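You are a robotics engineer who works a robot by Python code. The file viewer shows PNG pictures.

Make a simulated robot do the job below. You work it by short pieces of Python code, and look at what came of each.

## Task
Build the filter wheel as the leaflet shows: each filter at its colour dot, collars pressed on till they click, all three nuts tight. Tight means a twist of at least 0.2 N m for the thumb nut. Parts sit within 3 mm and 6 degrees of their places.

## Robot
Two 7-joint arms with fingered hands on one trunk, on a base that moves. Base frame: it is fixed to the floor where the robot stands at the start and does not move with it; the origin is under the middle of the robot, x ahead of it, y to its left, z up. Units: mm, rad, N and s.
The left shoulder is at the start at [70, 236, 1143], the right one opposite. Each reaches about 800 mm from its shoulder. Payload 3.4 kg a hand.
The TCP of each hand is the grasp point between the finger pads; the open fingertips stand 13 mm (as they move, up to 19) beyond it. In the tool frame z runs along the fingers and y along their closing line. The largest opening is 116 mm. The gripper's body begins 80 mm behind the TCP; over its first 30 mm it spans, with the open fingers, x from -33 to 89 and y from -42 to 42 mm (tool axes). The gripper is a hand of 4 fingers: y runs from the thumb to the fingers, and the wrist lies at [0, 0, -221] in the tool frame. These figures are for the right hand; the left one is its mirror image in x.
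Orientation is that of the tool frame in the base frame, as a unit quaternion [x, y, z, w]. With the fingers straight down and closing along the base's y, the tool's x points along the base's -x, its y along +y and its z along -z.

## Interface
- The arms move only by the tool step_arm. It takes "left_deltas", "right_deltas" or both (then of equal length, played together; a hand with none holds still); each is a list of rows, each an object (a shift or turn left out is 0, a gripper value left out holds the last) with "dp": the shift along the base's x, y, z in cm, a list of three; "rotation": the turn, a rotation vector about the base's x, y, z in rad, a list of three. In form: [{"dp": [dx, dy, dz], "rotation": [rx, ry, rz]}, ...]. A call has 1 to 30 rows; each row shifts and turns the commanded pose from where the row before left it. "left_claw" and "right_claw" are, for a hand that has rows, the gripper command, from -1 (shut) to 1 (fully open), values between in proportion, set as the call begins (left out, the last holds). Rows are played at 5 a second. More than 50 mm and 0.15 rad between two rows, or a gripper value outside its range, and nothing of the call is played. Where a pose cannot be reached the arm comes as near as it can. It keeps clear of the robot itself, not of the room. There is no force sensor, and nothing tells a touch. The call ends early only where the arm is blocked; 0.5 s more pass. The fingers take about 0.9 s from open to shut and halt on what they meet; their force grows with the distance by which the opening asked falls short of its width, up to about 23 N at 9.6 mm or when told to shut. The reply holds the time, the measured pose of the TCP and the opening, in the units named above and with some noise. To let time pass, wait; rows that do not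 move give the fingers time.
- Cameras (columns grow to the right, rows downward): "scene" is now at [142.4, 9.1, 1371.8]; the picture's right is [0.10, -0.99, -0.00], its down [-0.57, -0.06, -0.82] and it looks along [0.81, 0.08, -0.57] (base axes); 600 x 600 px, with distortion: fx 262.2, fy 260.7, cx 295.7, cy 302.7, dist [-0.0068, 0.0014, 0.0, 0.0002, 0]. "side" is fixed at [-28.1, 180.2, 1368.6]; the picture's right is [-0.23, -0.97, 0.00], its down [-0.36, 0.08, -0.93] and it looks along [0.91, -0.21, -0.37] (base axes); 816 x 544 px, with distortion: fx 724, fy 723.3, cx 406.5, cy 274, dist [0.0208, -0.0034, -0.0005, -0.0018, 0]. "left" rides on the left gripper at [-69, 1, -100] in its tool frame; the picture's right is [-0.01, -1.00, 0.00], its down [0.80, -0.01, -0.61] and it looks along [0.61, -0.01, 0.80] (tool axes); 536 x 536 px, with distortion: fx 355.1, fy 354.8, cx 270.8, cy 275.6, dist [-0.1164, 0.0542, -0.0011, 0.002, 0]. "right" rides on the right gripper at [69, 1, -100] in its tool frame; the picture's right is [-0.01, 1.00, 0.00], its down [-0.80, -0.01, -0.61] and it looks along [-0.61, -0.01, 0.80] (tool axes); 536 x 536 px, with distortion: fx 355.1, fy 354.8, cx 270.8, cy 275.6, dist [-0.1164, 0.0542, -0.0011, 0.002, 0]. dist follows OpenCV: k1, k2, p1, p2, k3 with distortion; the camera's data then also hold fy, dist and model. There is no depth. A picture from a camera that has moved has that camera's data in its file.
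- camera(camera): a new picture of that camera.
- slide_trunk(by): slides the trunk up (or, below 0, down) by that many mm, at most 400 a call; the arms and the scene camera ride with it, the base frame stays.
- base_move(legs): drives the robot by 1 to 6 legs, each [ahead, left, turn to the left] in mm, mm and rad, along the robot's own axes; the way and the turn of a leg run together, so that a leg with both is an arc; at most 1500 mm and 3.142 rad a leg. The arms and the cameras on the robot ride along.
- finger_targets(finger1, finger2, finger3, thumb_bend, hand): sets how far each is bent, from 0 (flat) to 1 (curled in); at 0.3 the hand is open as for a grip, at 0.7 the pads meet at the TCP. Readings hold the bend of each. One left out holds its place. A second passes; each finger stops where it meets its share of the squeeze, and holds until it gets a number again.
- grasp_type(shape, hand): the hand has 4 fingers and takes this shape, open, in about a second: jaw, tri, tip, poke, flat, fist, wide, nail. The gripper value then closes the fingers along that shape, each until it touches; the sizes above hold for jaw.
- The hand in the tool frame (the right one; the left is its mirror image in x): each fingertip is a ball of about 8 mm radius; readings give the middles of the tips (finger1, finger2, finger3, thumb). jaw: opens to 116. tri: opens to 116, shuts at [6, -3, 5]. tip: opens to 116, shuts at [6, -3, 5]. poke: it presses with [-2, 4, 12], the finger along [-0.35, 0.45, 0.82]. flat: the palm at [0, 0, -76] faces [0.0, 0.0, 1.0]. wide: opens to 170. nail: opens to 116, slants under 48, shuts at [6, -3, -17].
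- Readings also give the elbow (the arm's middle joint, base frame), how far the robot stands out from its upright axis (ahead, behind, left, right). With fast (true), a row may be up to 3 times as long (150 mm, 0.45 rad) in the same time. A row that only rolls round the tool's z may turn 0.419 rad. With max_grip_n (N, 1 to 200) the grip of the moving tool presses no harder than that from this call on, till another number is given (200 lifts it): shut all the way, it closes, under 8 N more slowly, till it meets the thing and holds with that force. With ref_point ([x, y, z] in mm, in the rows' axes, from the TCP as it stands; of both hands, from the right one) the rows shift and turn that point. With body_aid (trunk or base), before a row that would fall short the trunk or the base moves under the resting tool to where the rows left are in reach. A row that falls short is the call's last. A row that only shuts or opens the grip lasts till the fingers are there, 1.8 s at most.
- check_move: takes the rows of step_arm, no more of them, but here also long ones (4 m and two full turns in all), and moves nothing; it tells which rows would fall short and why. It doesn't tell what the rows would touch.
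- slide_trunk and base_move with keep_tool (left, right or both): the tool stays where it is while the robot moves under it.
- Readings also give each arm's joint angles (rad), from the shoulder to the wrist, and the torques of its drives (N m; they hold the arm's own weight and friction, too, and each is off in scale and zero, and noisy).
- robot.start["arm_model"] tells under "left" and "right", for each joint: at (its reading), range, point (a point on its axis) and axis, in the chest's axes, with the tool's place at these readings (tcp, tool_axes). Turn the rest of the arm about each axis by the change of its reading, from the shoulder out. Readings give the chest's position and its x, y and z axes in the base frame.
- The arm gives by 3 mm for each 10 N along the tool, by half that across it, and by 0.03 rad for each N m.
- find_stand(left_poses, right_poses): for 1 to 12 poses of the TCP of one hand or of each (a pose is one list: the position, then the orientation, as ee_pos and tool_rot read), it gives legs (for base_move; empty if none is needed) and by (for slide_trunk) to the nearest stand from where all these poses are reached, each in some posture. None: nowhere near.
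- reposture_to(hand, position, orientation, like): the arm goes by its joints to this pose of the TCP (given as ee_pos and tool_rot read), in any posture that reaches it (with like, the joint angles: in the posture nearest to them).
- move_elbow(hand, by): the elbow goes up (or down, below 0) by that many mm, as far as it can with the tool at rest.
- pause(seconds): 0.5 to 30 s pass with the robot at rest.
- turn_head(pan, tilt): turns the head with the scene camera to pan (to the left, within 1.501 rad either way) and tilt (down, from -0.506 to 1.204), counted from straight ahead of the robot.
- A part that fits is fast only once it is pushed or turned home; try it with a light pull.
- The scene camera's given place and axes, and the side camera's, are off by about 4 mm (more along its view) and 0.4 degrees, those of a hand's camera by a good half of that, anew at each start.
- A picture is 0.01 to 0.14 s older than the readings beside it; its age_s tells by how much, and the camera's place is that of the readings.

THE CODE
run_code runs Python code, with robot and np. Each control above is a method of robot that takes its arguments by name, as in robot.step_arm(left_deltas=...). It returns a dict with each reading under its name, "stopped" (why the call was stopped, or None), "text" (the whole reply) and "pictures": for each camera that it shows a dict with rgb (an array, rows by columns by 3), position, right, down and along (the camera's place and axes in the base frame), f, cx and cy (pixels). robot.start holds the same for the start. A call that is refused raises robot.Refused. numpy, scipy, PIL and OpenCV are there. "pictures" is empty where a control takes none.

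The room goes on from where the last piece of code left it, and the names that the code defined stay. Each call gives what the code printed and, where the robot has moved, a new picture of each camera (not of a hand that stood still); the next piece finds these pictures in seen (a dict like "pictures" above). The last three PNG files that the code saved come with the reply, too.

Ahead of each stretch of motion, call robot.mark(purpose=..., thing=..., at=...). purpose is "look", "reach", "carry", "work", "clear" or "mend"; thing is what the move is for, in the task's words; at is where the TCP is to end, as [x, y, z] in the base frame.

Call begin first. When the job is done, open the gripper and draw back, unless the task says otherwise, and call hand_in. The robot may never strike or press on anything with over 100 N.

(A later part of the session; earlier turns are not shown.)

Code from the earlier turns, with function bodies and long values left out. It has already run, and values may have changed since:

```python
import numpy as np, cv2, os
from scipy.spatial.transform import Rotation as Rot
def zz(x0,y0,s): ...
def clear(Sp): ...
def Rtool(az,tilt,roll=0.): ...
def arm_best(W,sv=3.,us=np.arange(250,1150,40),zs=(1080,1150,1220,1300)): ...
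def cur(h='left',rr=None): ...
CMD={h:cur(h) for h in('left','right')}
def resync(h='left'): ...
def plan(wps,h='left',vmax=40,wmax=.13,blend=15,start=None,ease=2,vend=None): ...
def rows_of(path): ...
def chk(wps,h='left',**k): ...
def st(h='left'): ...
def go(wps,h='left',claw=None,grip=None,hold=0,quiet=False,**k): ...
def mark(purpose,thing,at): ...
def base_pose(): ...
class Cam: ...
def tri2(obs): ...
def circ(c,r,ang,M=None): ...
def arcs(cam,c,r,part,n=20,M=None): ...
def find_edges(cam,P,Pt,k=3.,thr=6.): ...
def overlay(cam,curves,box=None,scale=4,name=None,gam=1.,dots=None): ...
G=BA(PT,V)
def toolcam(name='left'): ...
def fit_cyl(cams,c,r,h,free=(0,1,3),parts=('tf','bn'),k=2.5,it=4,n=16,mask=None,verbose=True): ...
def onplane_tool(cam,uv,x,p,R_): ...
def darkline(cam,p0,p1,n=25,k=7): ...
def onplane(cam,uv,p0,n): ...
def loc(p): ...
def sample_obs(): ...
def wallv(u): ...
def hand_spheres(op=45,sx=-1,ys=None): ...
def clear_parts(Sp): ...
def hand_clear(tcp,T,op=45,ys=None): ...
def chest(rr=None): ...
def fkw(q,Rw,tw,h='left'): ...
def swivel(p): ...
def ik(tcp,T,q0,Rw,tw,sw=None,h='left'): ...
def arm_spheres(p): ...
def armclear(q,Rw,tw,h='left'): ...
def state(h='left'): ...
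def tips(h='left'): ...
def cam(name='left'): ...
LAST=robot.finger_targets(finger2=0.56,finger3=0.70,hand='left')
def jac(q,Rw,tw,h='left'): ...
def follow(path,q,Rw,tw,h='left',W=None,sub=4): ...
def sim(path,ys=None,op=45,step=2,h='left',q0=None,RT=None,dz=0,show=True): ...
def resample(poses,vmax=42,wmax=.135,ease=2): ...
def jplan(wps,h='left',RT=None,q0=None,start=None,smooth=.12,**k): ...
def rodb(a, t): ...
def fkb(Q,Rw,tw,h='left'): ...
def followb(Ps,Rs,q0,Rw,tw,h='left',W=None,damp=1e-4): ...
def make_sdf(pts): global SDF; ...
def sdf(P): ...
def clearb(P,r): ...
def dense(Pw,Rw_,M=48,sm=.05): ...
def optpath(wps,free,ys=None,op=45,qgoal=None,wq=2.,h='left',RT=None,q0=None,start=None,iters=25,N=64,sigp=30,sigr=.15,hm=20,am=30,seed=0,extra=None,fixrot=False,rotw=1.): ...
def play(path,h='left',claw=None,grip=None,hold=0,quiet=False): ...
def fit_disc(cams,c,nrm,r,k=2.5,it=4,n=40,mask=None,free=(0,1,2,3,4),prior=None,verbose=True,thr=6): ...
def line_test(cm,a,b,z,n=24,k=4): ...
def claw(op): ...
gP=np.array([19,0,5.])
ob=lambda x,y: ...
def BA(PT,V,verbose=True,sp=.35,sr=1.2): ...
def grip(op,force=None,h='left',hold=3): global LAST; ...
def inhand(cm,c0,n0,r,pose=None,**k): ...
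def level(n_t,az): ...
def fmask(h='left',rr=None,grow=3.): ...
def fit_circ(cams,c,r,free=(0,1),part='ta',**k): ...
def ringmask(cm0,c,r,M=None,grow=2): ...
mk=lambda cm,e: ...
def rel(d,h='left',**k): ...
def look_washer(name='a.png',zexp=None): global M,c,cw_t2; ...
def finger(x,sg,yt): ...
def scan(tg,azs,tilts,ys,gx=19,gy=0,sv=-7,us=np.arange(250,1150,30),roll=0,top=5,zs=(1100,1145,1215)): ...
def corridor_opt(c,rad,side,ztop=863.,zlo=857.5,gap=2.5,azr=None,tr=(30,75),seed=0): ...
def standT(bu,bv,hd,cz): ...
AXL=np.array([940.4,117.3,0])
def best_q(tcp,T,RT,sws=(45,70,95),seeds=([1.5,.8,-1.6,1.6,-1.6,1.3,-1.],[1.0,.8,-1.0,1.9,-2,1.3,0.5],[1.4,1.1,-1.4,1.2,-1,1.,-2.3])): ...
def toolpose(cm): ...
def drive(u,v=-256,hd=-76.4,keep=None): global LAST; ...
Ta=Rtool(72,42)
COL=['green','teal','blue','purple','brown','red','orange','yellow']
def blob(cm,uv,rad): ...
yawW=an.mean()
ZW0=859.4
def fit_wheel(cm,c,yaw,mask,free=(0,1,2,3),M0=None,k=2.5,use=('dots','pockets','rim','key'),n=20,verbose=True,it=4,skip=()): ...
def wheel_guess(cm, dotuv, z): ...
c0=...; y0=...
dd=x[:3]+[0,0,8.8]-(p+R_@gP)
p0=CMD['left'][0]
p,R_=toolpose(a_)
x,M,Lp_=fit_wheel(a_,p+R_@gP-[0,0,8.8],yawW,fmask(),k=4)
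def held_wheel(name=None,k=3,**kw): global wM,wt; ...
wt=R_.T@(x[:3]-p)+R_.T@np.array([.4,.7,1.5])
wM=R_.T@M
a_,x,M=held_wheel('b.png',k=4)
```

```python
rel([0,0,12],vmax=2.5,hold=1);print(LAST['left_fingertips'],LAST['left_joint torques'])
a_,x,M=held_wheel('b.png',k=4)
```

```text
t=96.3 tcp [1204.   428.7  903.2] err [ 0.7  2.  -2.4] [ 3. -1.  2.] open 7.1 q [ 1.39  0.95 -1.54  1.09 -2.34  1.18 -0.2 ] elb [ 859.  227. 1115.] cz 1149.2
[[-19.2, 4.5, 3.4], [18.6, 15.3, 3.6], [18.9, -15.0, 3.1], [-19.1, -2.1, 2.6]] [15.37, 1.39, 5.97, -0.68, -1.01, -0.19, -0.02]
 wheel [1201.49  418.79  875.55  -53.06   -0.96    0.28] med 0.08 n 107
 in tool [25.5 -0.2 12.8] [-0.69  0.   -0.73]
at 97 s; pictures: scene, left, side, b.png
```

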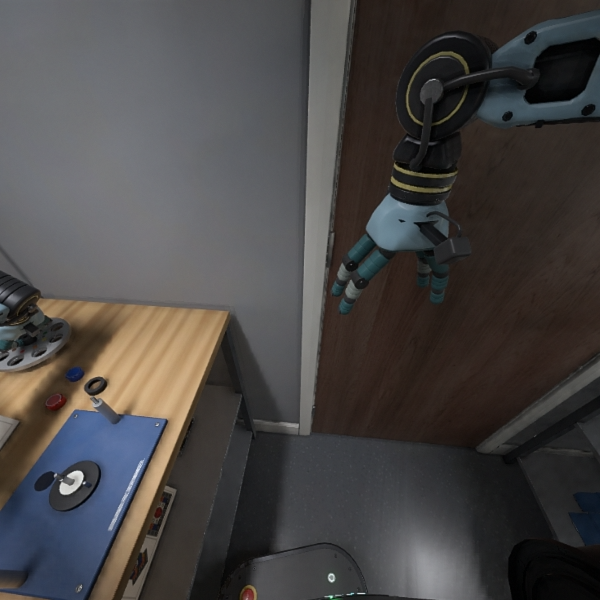

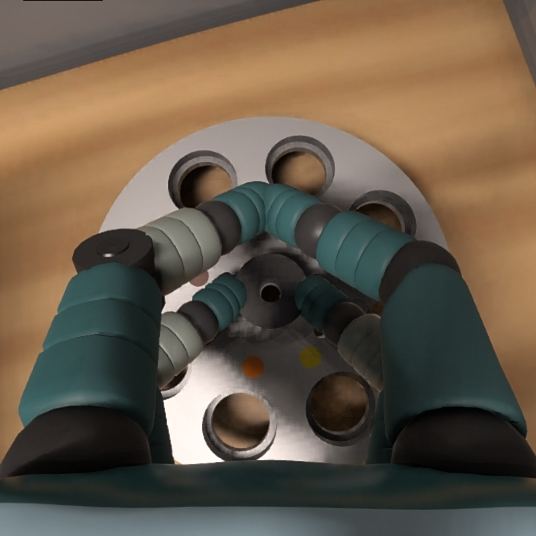

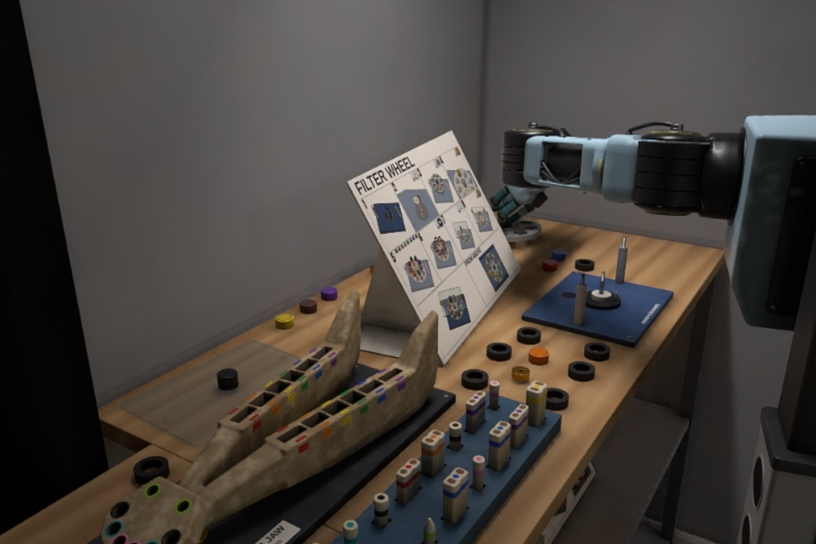

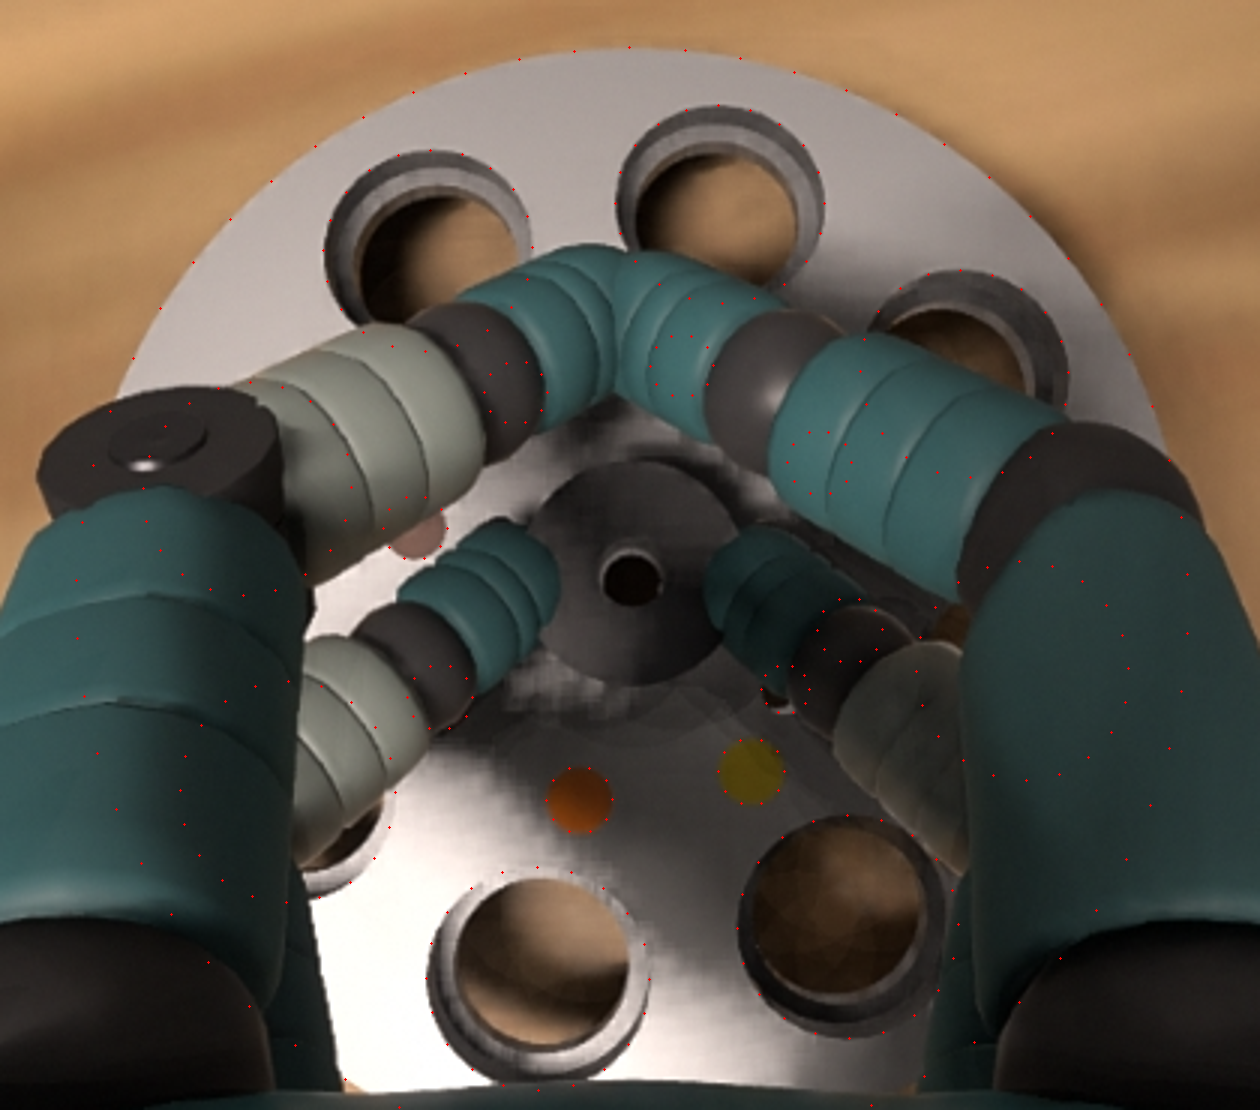

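```python
YAWT=-91.05
def wheel_pose(c,yaw=YAWT):
    R_=Rot.from_euler('z',np.radians(yaw)).as_matrix()@wM.T;return np.array(c,float)-R_@wt,R_
YS=[4,15,15,4]
p0=CMD['left'][0]
w1=wheel_pose([1215,185,977])
path=plan([(p0+[3,-40,60],Ta),w1],blend=40,vmax=32,wmax=.08);q1_=sim(path,YS,step=3)
RT=standT(440,-256,-76.3,1146)
p2=plan([wheel_pose([940.4,117.3,945]),wheel_pose([940.4,117.3,886])],start=(w1[0]+[-278,2,0],w1[1]));sim(p2,YS,q0=q1_,RT=RT,step=1)
```

```text
0 [1203.  427.  906.] e 0.0 [ 1.39  0.95 -1.54  1.09 -2.34  1.18 -0.2 ] sw 88 arm 111 {'obs': 115, 'wall': 130, 'table': 49}
3 [1206.  389.  955.] e 0.1 [ 1.48  0.98 -1.52  1.26 -2.33  1.36 -0.18] sw 91 arm 117 {'obs': 119, 'wall': 168, 'table': 98}
6 [1211.  326.  977.] e 0.1 [ 1.51  1.06 -1.51  1.54 -2.32  1.39 -0.21] sw 92 arm 109 {'obs': 132, 'wall': 231, 'table': 121}
9 [1217.  261.  990.] e 0.0 [ 1.52  1.1  -1.5   1.75 -2.31  1.37 -0.26] sw 92 arm 107 {'obs': 139, 'wall': 289, 'table': 133}
12 [1222.  199. 1002.] e 0.0 [ 1.54  1.1  -1.49  1.89 -2.28  1.35 -0.33] sw 92 arm 108 {'obs': 127, 'wall': 344, 'table': 145}
13 [1223.  191. 1004.] e 0.0 [ 1.54  1.1  -1.49  1.91 -2.27  1.34 -0.34] sw 92 arm 108 {'obs': 126, 'wall': 352, 'table': 147}
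0 [ 945.  193. 1004.] e 0.0 [ 1.54  1.1  -1.49  1.91 -2.27  1.34 -0.34] sw 92 arm 87 {'obs': 94, 'wall': 353, 'table': 147}
1 [945. 182. 999.] e 0.0 [ 1.53  1.08 -1.49  1.92 -2.28  1.36 -0.31] sw 92 arm 86 {'obs': 88, 'wall': 364, 'table': 142}
2 [947. 158. 988.] e 0.1 [ 1.52  1.03 -1.51  1.94 -2.32  1.39 -0.24] sw 92 arm 85 {'obs': 77, 'wall': 388, 'table': 131}
3 [948. 132. 975.] e 0.1 [ 1.5   0.97 -1.53  1.96 -2.36  1.42 -0.17] sw 92 arm 86 {'obs': 59, 'wall': 414, 'table': 118}
4 [948. 123. 951.] e 0.1 [ 1.46  0.94 -1.56  1.95 -2.41  1.4  -0.12] sw 91 arm 83 {'obs': 43, 'wall': 423, 'table': 93}
5 [948. 123. 924.] e 0.1 [ 1.41  0.93 -1.59  1.94 -2.47  1.36 -0.08] sw 90 arm 75 {'obs': 30, 'wall': 423, 'table': 67}
6 [948. 123. 913.] e 0.0 [ 1.39  0.93 -1.6   1.93 -2.49  1.35 -0.07] sw 90 arm 72 {'obs': 27, 'wall': 423, 'table': 56}
at 97 s; pictures: none, as the robot has not moved
```

```python
play(path)
drive(440,-257)
a_,x,M=held_wheel()
if abs(wt[0]-25.5)<1.5:
    go([wheel_pose([940.4,117.3,962]),wheel_pose([940.4,117.3,936])],vmax=25,blend=12,hold=1)
    a_,x,M=held_wheel('b.png')
    overlay(a_,[np.array([G['axle'],G['postL'],G['postR'],G['pin']])],(235,255,335,355),9,'a.png',gam=.6)
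```

```text
t=101.6 tcp [1221.5  192.5 1002.7] err [-1.4  1.9 -1.1] [ 4. -3. -4.] open 7.1 q [ 1.55  1.1  -1.49  1.92 -2.27  1.35 -0.34] elb [ 825.  249. 1144.] cz 1146.2
stopped None | clock 104.4 | base uv [ 443.03 -259.09] hd -76.6 | chest z 1146.2 out [623.0, 263.0, 534.0, 447.0]
left tcp [ 947.12  192.08 1001.1 ] x [-0.6  -0.4  -0.69] z [ 0.57  0.39 -0.72] open 7.1 q [1.55, 1.098, -1.492, 1.911, -2.271, 1.342, -0.342] elbow [ 548.  244. 1145.]
 wheel [938.34 186.28 975.47 -91.35  -0.35   0.72] med 0.11 n 107
 in tool [25.8 -0.3 12.9] [-0.7   0.   -0.71]
t=106.6 tcp [947.5 120.8 965.1] err [-0.5 -2.   1.9] [-4. -7. -1.] open 7.1 q [ 1.47  0.96 -1.53  1.99 -2.41  1.43 -0.12] elb [ 580.  227. 1130.] cz 1147.4
 wheel [941.68 116.7  937.22 -91.26  -0.29  -0.02] med 0.1 n 111
 in tool [25.8 -0.3 12.9] [-0.7   0.   -0.71]
at 107 s; pictures: scene, right, left, side, b.png, a.png
```

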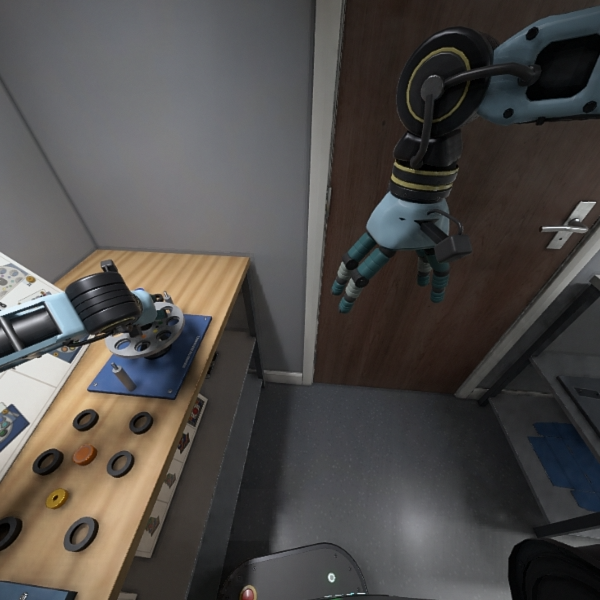

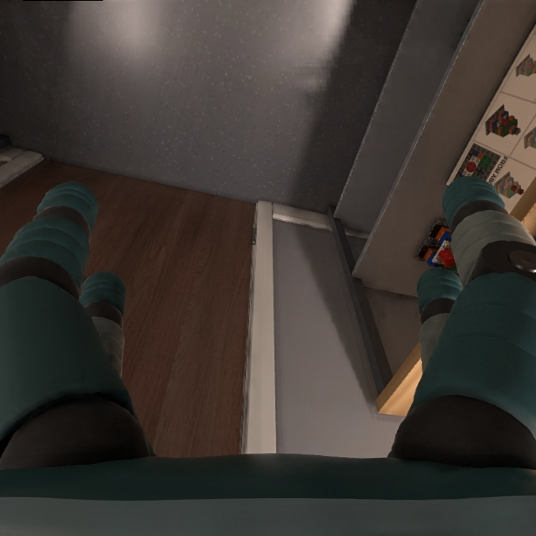

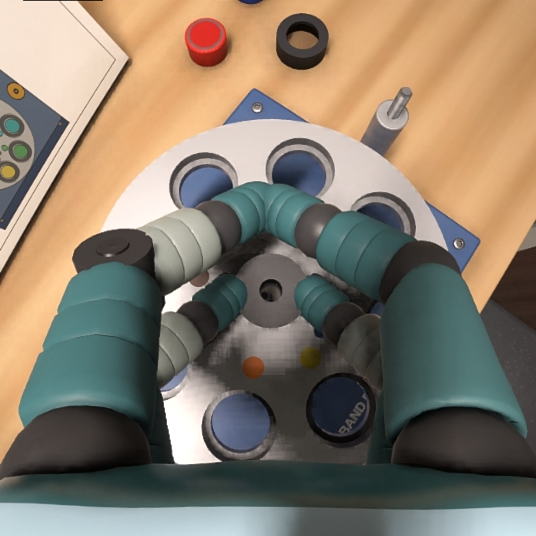

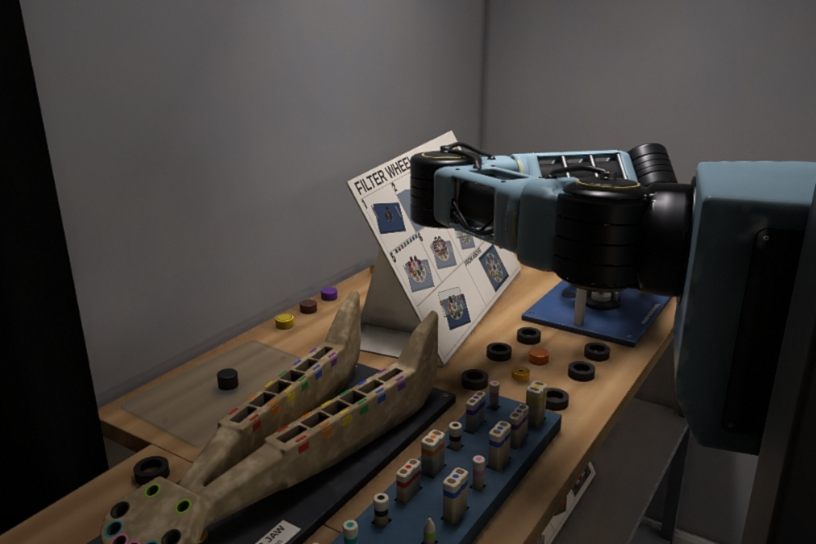

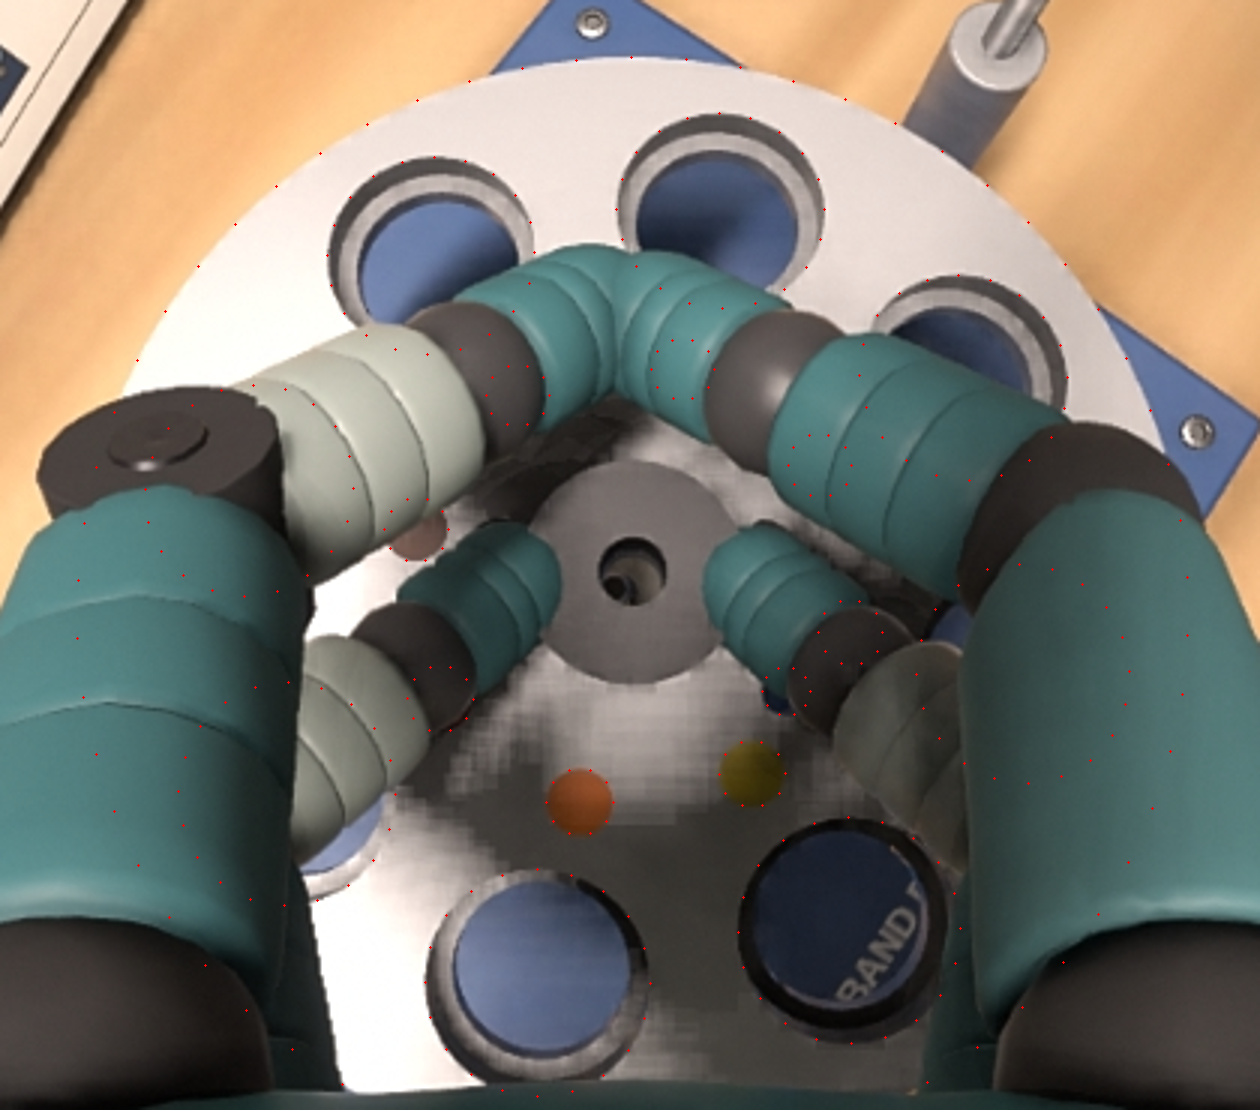

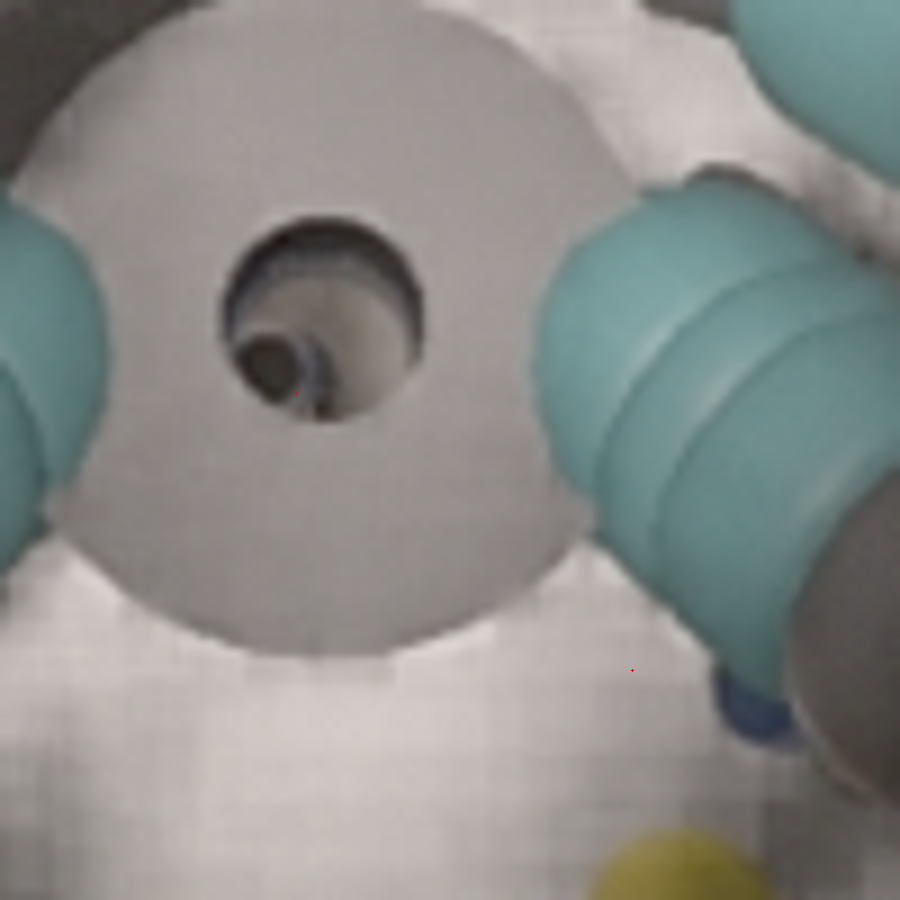

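```python
za=zz(235,255,9);zb=zz(60,100,3)
tip=a_.onz(za(268,369),916.1);bore=a_.onz(za(323,318),x[2]+16);print(tip,bore,x)
s_br=a_.onz(zb(592,22),861.2);s_fr=a_.onz(zb(1197,431),861.2);print(s_br-G['scrBR'],s_fr-G['scrFR'],np.degrees(np.arctan2(*(s_fr-s_br)[1::-1])),a_.onz((405.5,92),947.7)-G['postR'])
```

```text
[940.57 119.17 916.1 ] [941.65 116.8  953.22] [941.68 116.7  937.22 -91.26  -0.29  -0.02]
[0.54 2.38 0.22] [ 0.54  2.01 -0.05] -90.97901376968359 [ 0.34  2.19 -0.02]
at 107 s; pictures: none, as the robot has not moved
```

```python
def relrot(d,rv_deg=(0,0,0),about=None,h='left',**k):
    p0,R0_=CMD[h];dR=Rot.from_rotvec(np.radians(rv_deg)).as_matrix()
    p=p0+np.array(d,float) if about is None else p0+R0_@about+np.array(d,float)-dR@R0_@about
    return go([(p,dR@R0_)],h,**k)
relrot([-1.0,2.55,-8.5],(0.2,0,.25),about=wt,vmax=6,hold=1)
a_,x,M=held_wheel()
def plate_off(cm,names=('scrBR','scrFR'),rad=4.):
    out=[]
    for n in names:
        xx=fit_circ([cm],np.r_[G[n][:2]+POFF,861.3],3.9,k=4,verbose=False,free=(0,1,3));out.append(xx[:2]-G[n][:2]);print(n,out[-1].round(2),xx[3].round(2),end=' ')
    print();return np.mean(out,0)
POFF=np.zeros(2);off=plate_off(a_);print('wheel-axle',x[:2]-G['axle'][:2]-off)
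overlay(a_,[np.array([G['axle']+np.r_[off,0]]),np.array([[*x[:2],916.1]])],(235,255,335,355),9,'a.png',gam=.6)
```

```text
t=109.9 tcp [947.4 124.3 955.5] err [ 0.5 -1.   0.8] [-1. -4. -0.] open 7.1 q [ 1.46  0.96 -1.54  1.99 -2.44  1.42 -0.11] elb [ 580.  228. 1127.] cz 1147.4
 wheel [939.72 118.18 927.52 -90.78   0.2    0.01] med 0.1 n 105
 in tool [25.8 -0.3 12.9] [-0.7  -0.   -0.71]
scrBR [ 0.48 -0.  ] 3.84 scrFR [-0.11 -0.1 ] 3.17 
wheel-axle [-0.82  0.98]
at 110 s; pictures: scene, left, side, a.png
```

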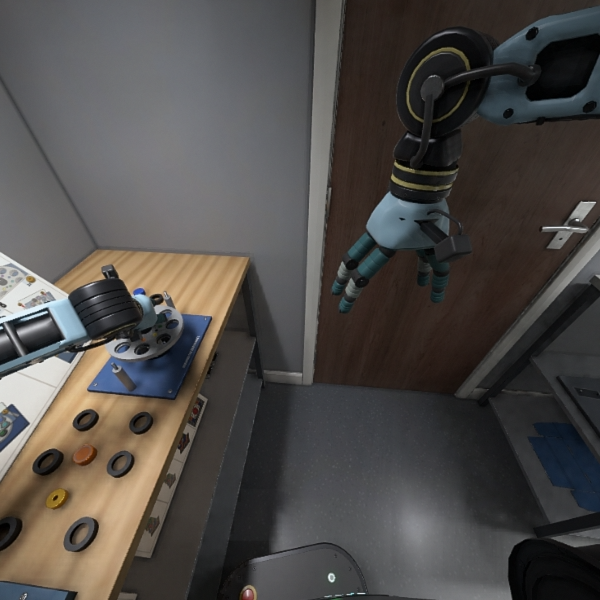

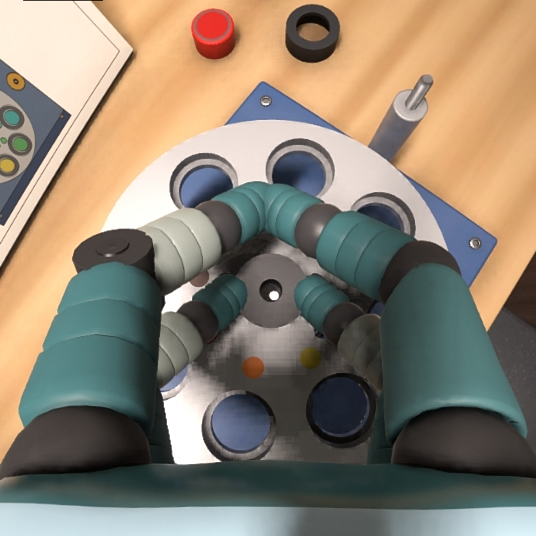

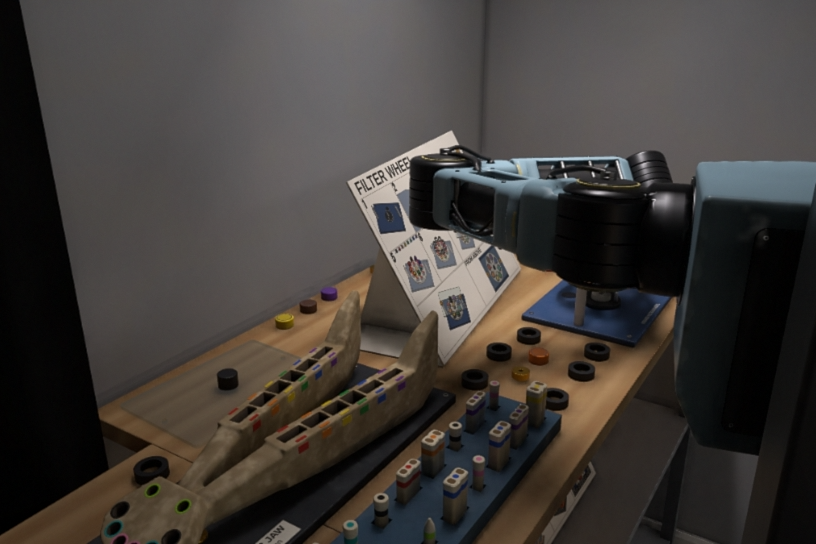

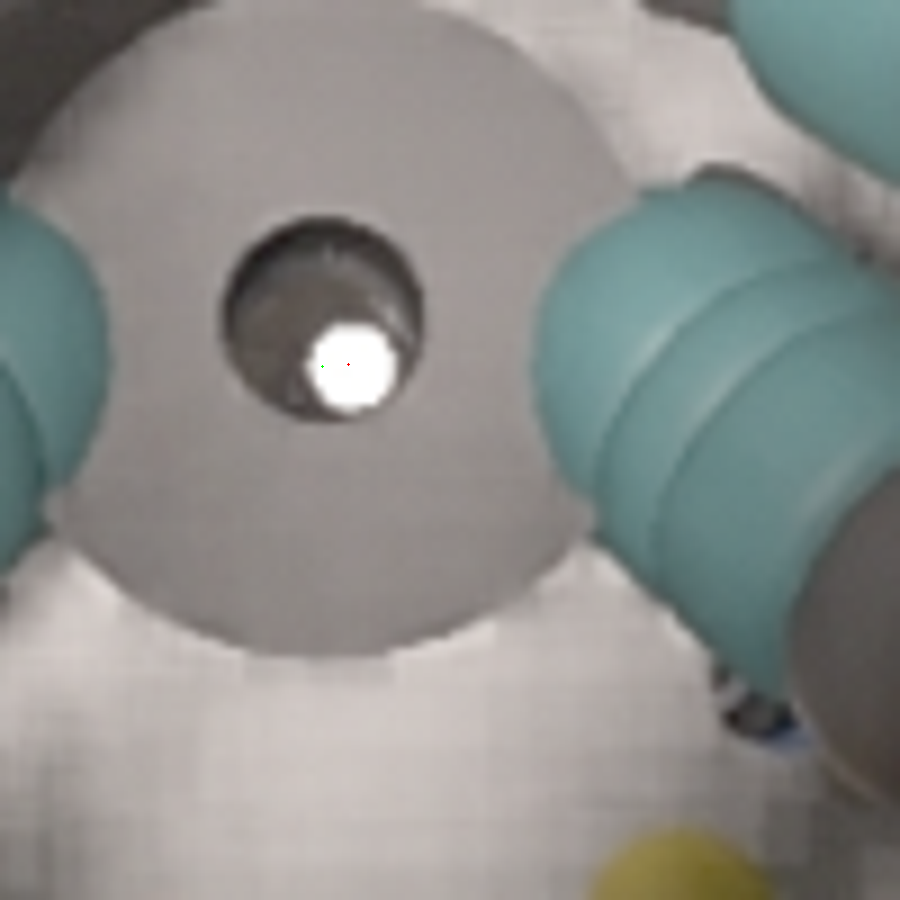

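```python
p0,Rr=CMD['left']
go([(p0+[.75,-.85,-1.5],Rr),(p0+[.75,-.85,-27],Rr)],vmax=4,blend=.5,hold=1)
a_,x,M=held_wheel('b.png');off=plate_off(a_);print('wheel-axle',x[:2]-G['axle'][:2]-off)
overlay(a_,[np.array([G['axle']+np.r_[off,0],G['pin']+np.r_[off,0]]),np.array([[*x[:2],916.1]])],(235,255,335,355),9,'a.png',gam=.6)
```

```text
t=114.2 tcp [946.  122.4 938.2] err [-1.7 -2.  10.5] [  3. -14.   3.] open 7.2 q [ 1.42  0.95 -1.56  1.97 -2.48  1.39 -0.08] elb [ 580.  229. 1118.] cz 1146.5
 wheel [941.78 117.19 911.92 -90.59  -0.07  -0.23] med 0.1 n 111
 in tool [24.3 -0.2 11.9] [-0.71  0.   -0.71]
scrBR [ 0.27 -0.57] 2.92 scrFR [1.02 0.29] 2.94 
wheel-axle [0.79 0.08]
at 114 s; pictures: scene, left, side, b.png, a.png
```

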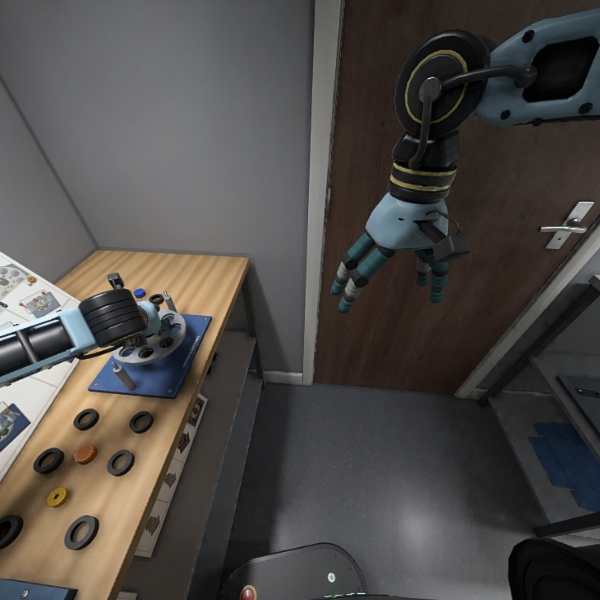

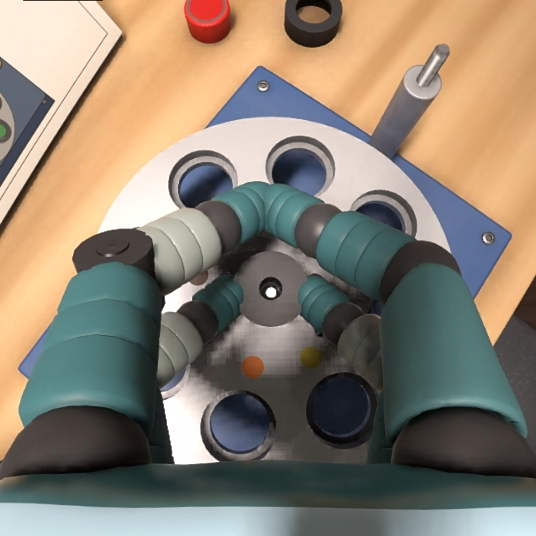

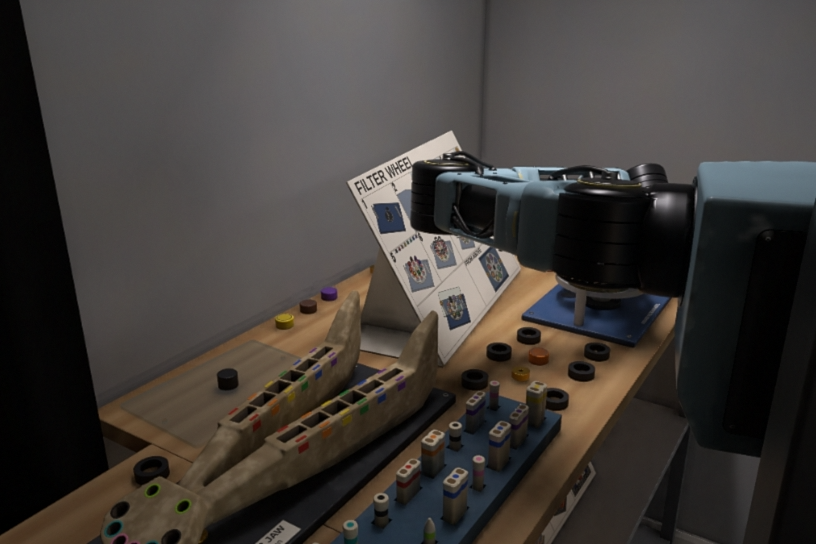

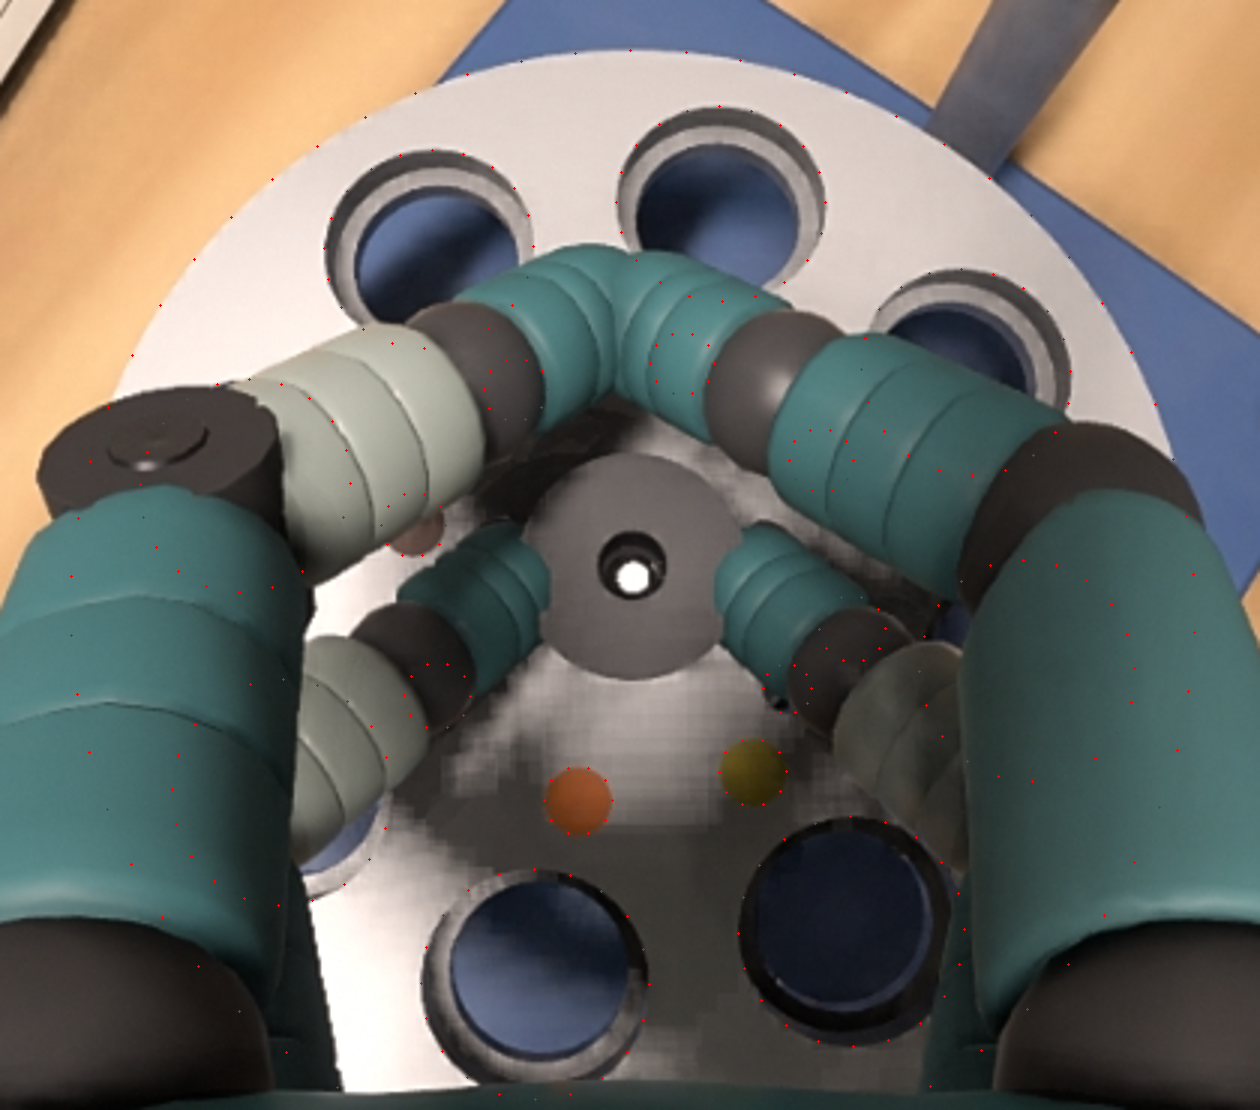

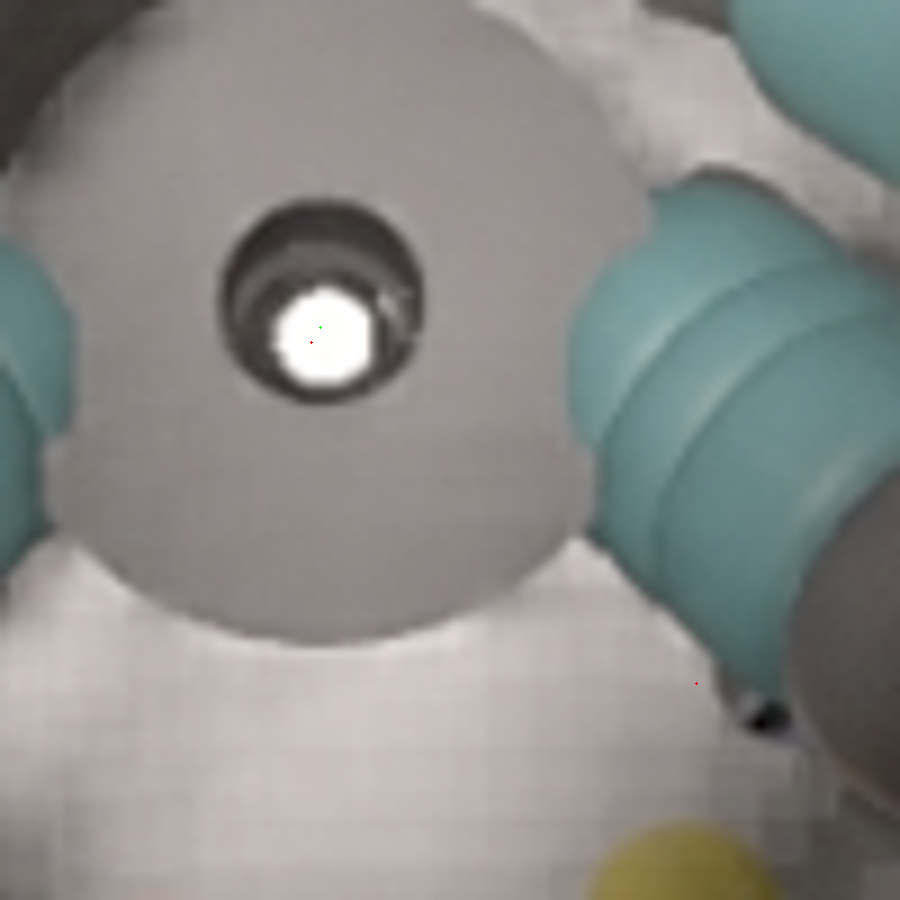

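```python
mark('work','wheel',wheel_pose([940.4,117.3,885])[0])
def spiral(c0,Rr,r0,r1,turns,n,dz=0,a0=0):
    out=[]
    for i in range(1,n+1):
        a=a0+2*np.pi*turns*i/n;r_=r0+(r1-r0)*i/n;out.append((c0+[r_*np.cos(a),r_*np.sin(a),dz*i/n],Rr))
    return out
p0,Rr=CMD['left'];fw=np.array([np.cos(np.radians(34)),np.sin(np.radians(34)),0]);rt=np.array([fw[1],-fw[0],0])
c0=p0-.3*fw+.15*rt+[0,0,7.5]
play([(p0,Rr),((p0+c0)/2,Rr),(c0,Rr)]+spiral(c0,Rr,.5,1.0,1.25,9,a0=np.radians(214))+[(c0,Rr)])
a_,x,M=held_wheel();print(LAST['left_joint torques'])
overlay(a_,[np.array([[*x[:2],916.1]])],(245,265,300,320),14,'a.png',gam=.6)
```

```text
t=117.5 tcp [946.4 123.2 934.8] err [-1.2 -1.  -0.4] [ 3. -6.  1.] open 7.1 q [ 1.42  0.95 -1.56  1.97 -2.48  1.4  -0.08] elb [ 585.  225. 1119.] cz 1147.1
 wheel [939.33 117.57 907.7  -91.     0.01  -0.15] med 0.1 n 106
 in tool [25.7 -0.3 12.8] [-0.7   0.   -0.71]
[13.12, 1.17, 7.9, 0.61, -1.11, -0.1, -0.05]
at 118 s; pictures: scene, left, side, a.png
```

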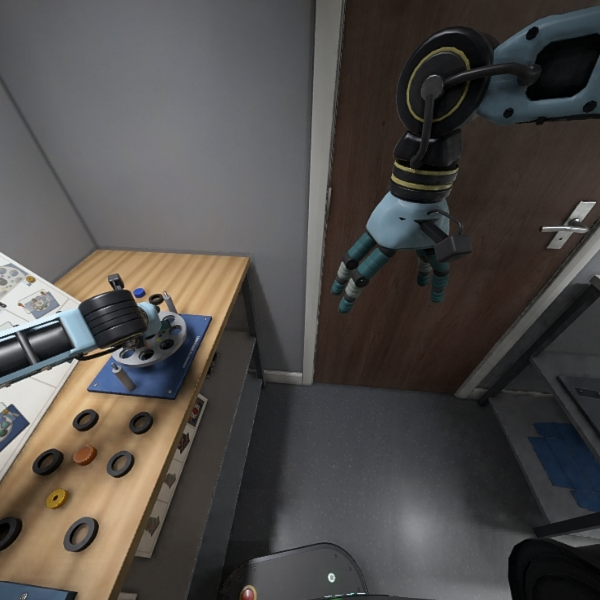

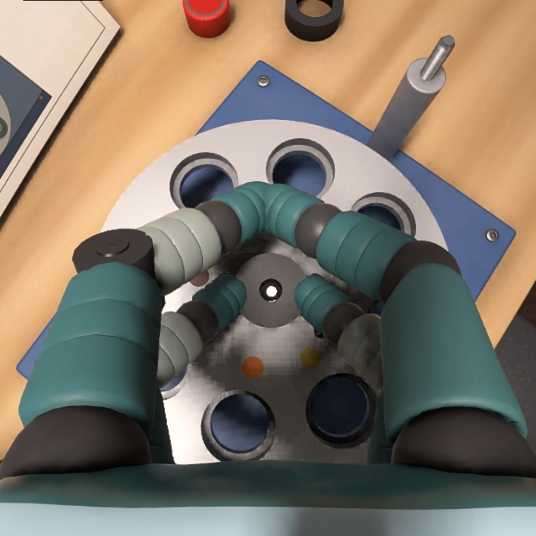

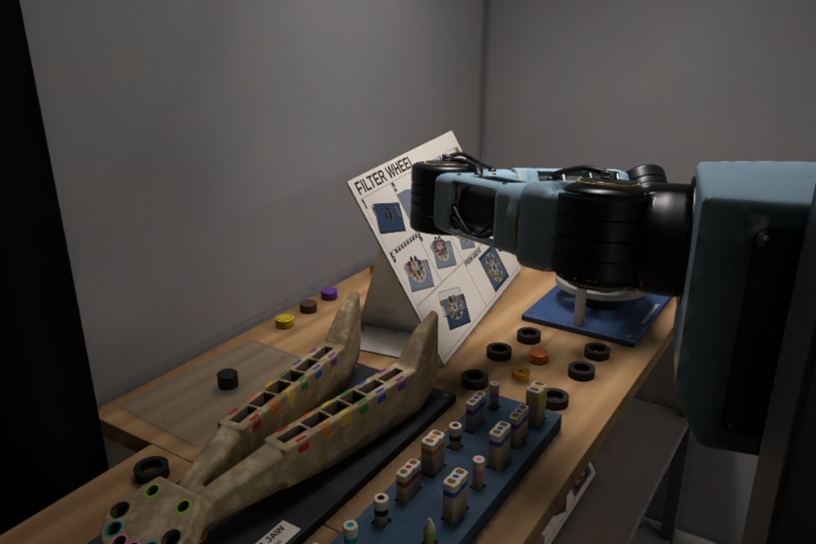

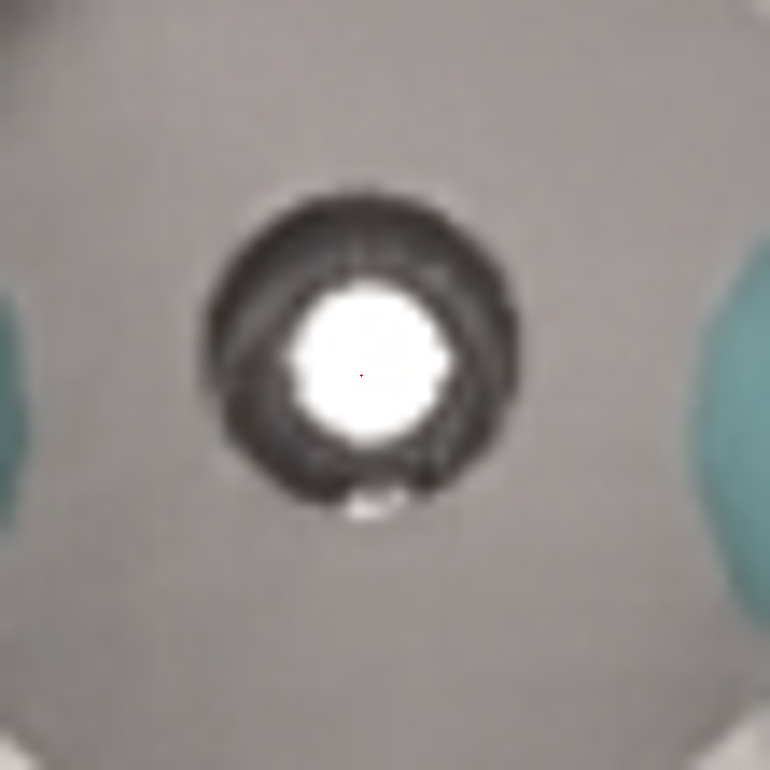

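```python
p0,Rr=CMD['left']
go([(p0+[.2,.1,-18.5],Rr)],vmax=3.5,hold=1)
a_,x,M=held_wheel('b.png');print(LAST['left_joint torques'])
```

```text
t=121.6 tcp [947.5 123.3 917.4] err [-0.3 -0.9  0.7] [ 3. -6.  1.] open 7.1 q [ 1.38  0.94 -1.58  1.96 -2.52  1.37 -0.06] elb [ 581.  228. 1111.] cz 1147.1
 wheel [940.22 117.09 888.74 -91.08  -0.07   0.12] med 0.09 n 104
 in tool [25.8 -0.2 12.9] [-0.7   0.   -0.71]
[13.06, 0.49, 7.29, 0.44, -1.11, -0.17, 0.0]
at 122 s; pictures: scene, left, side, b.png
```

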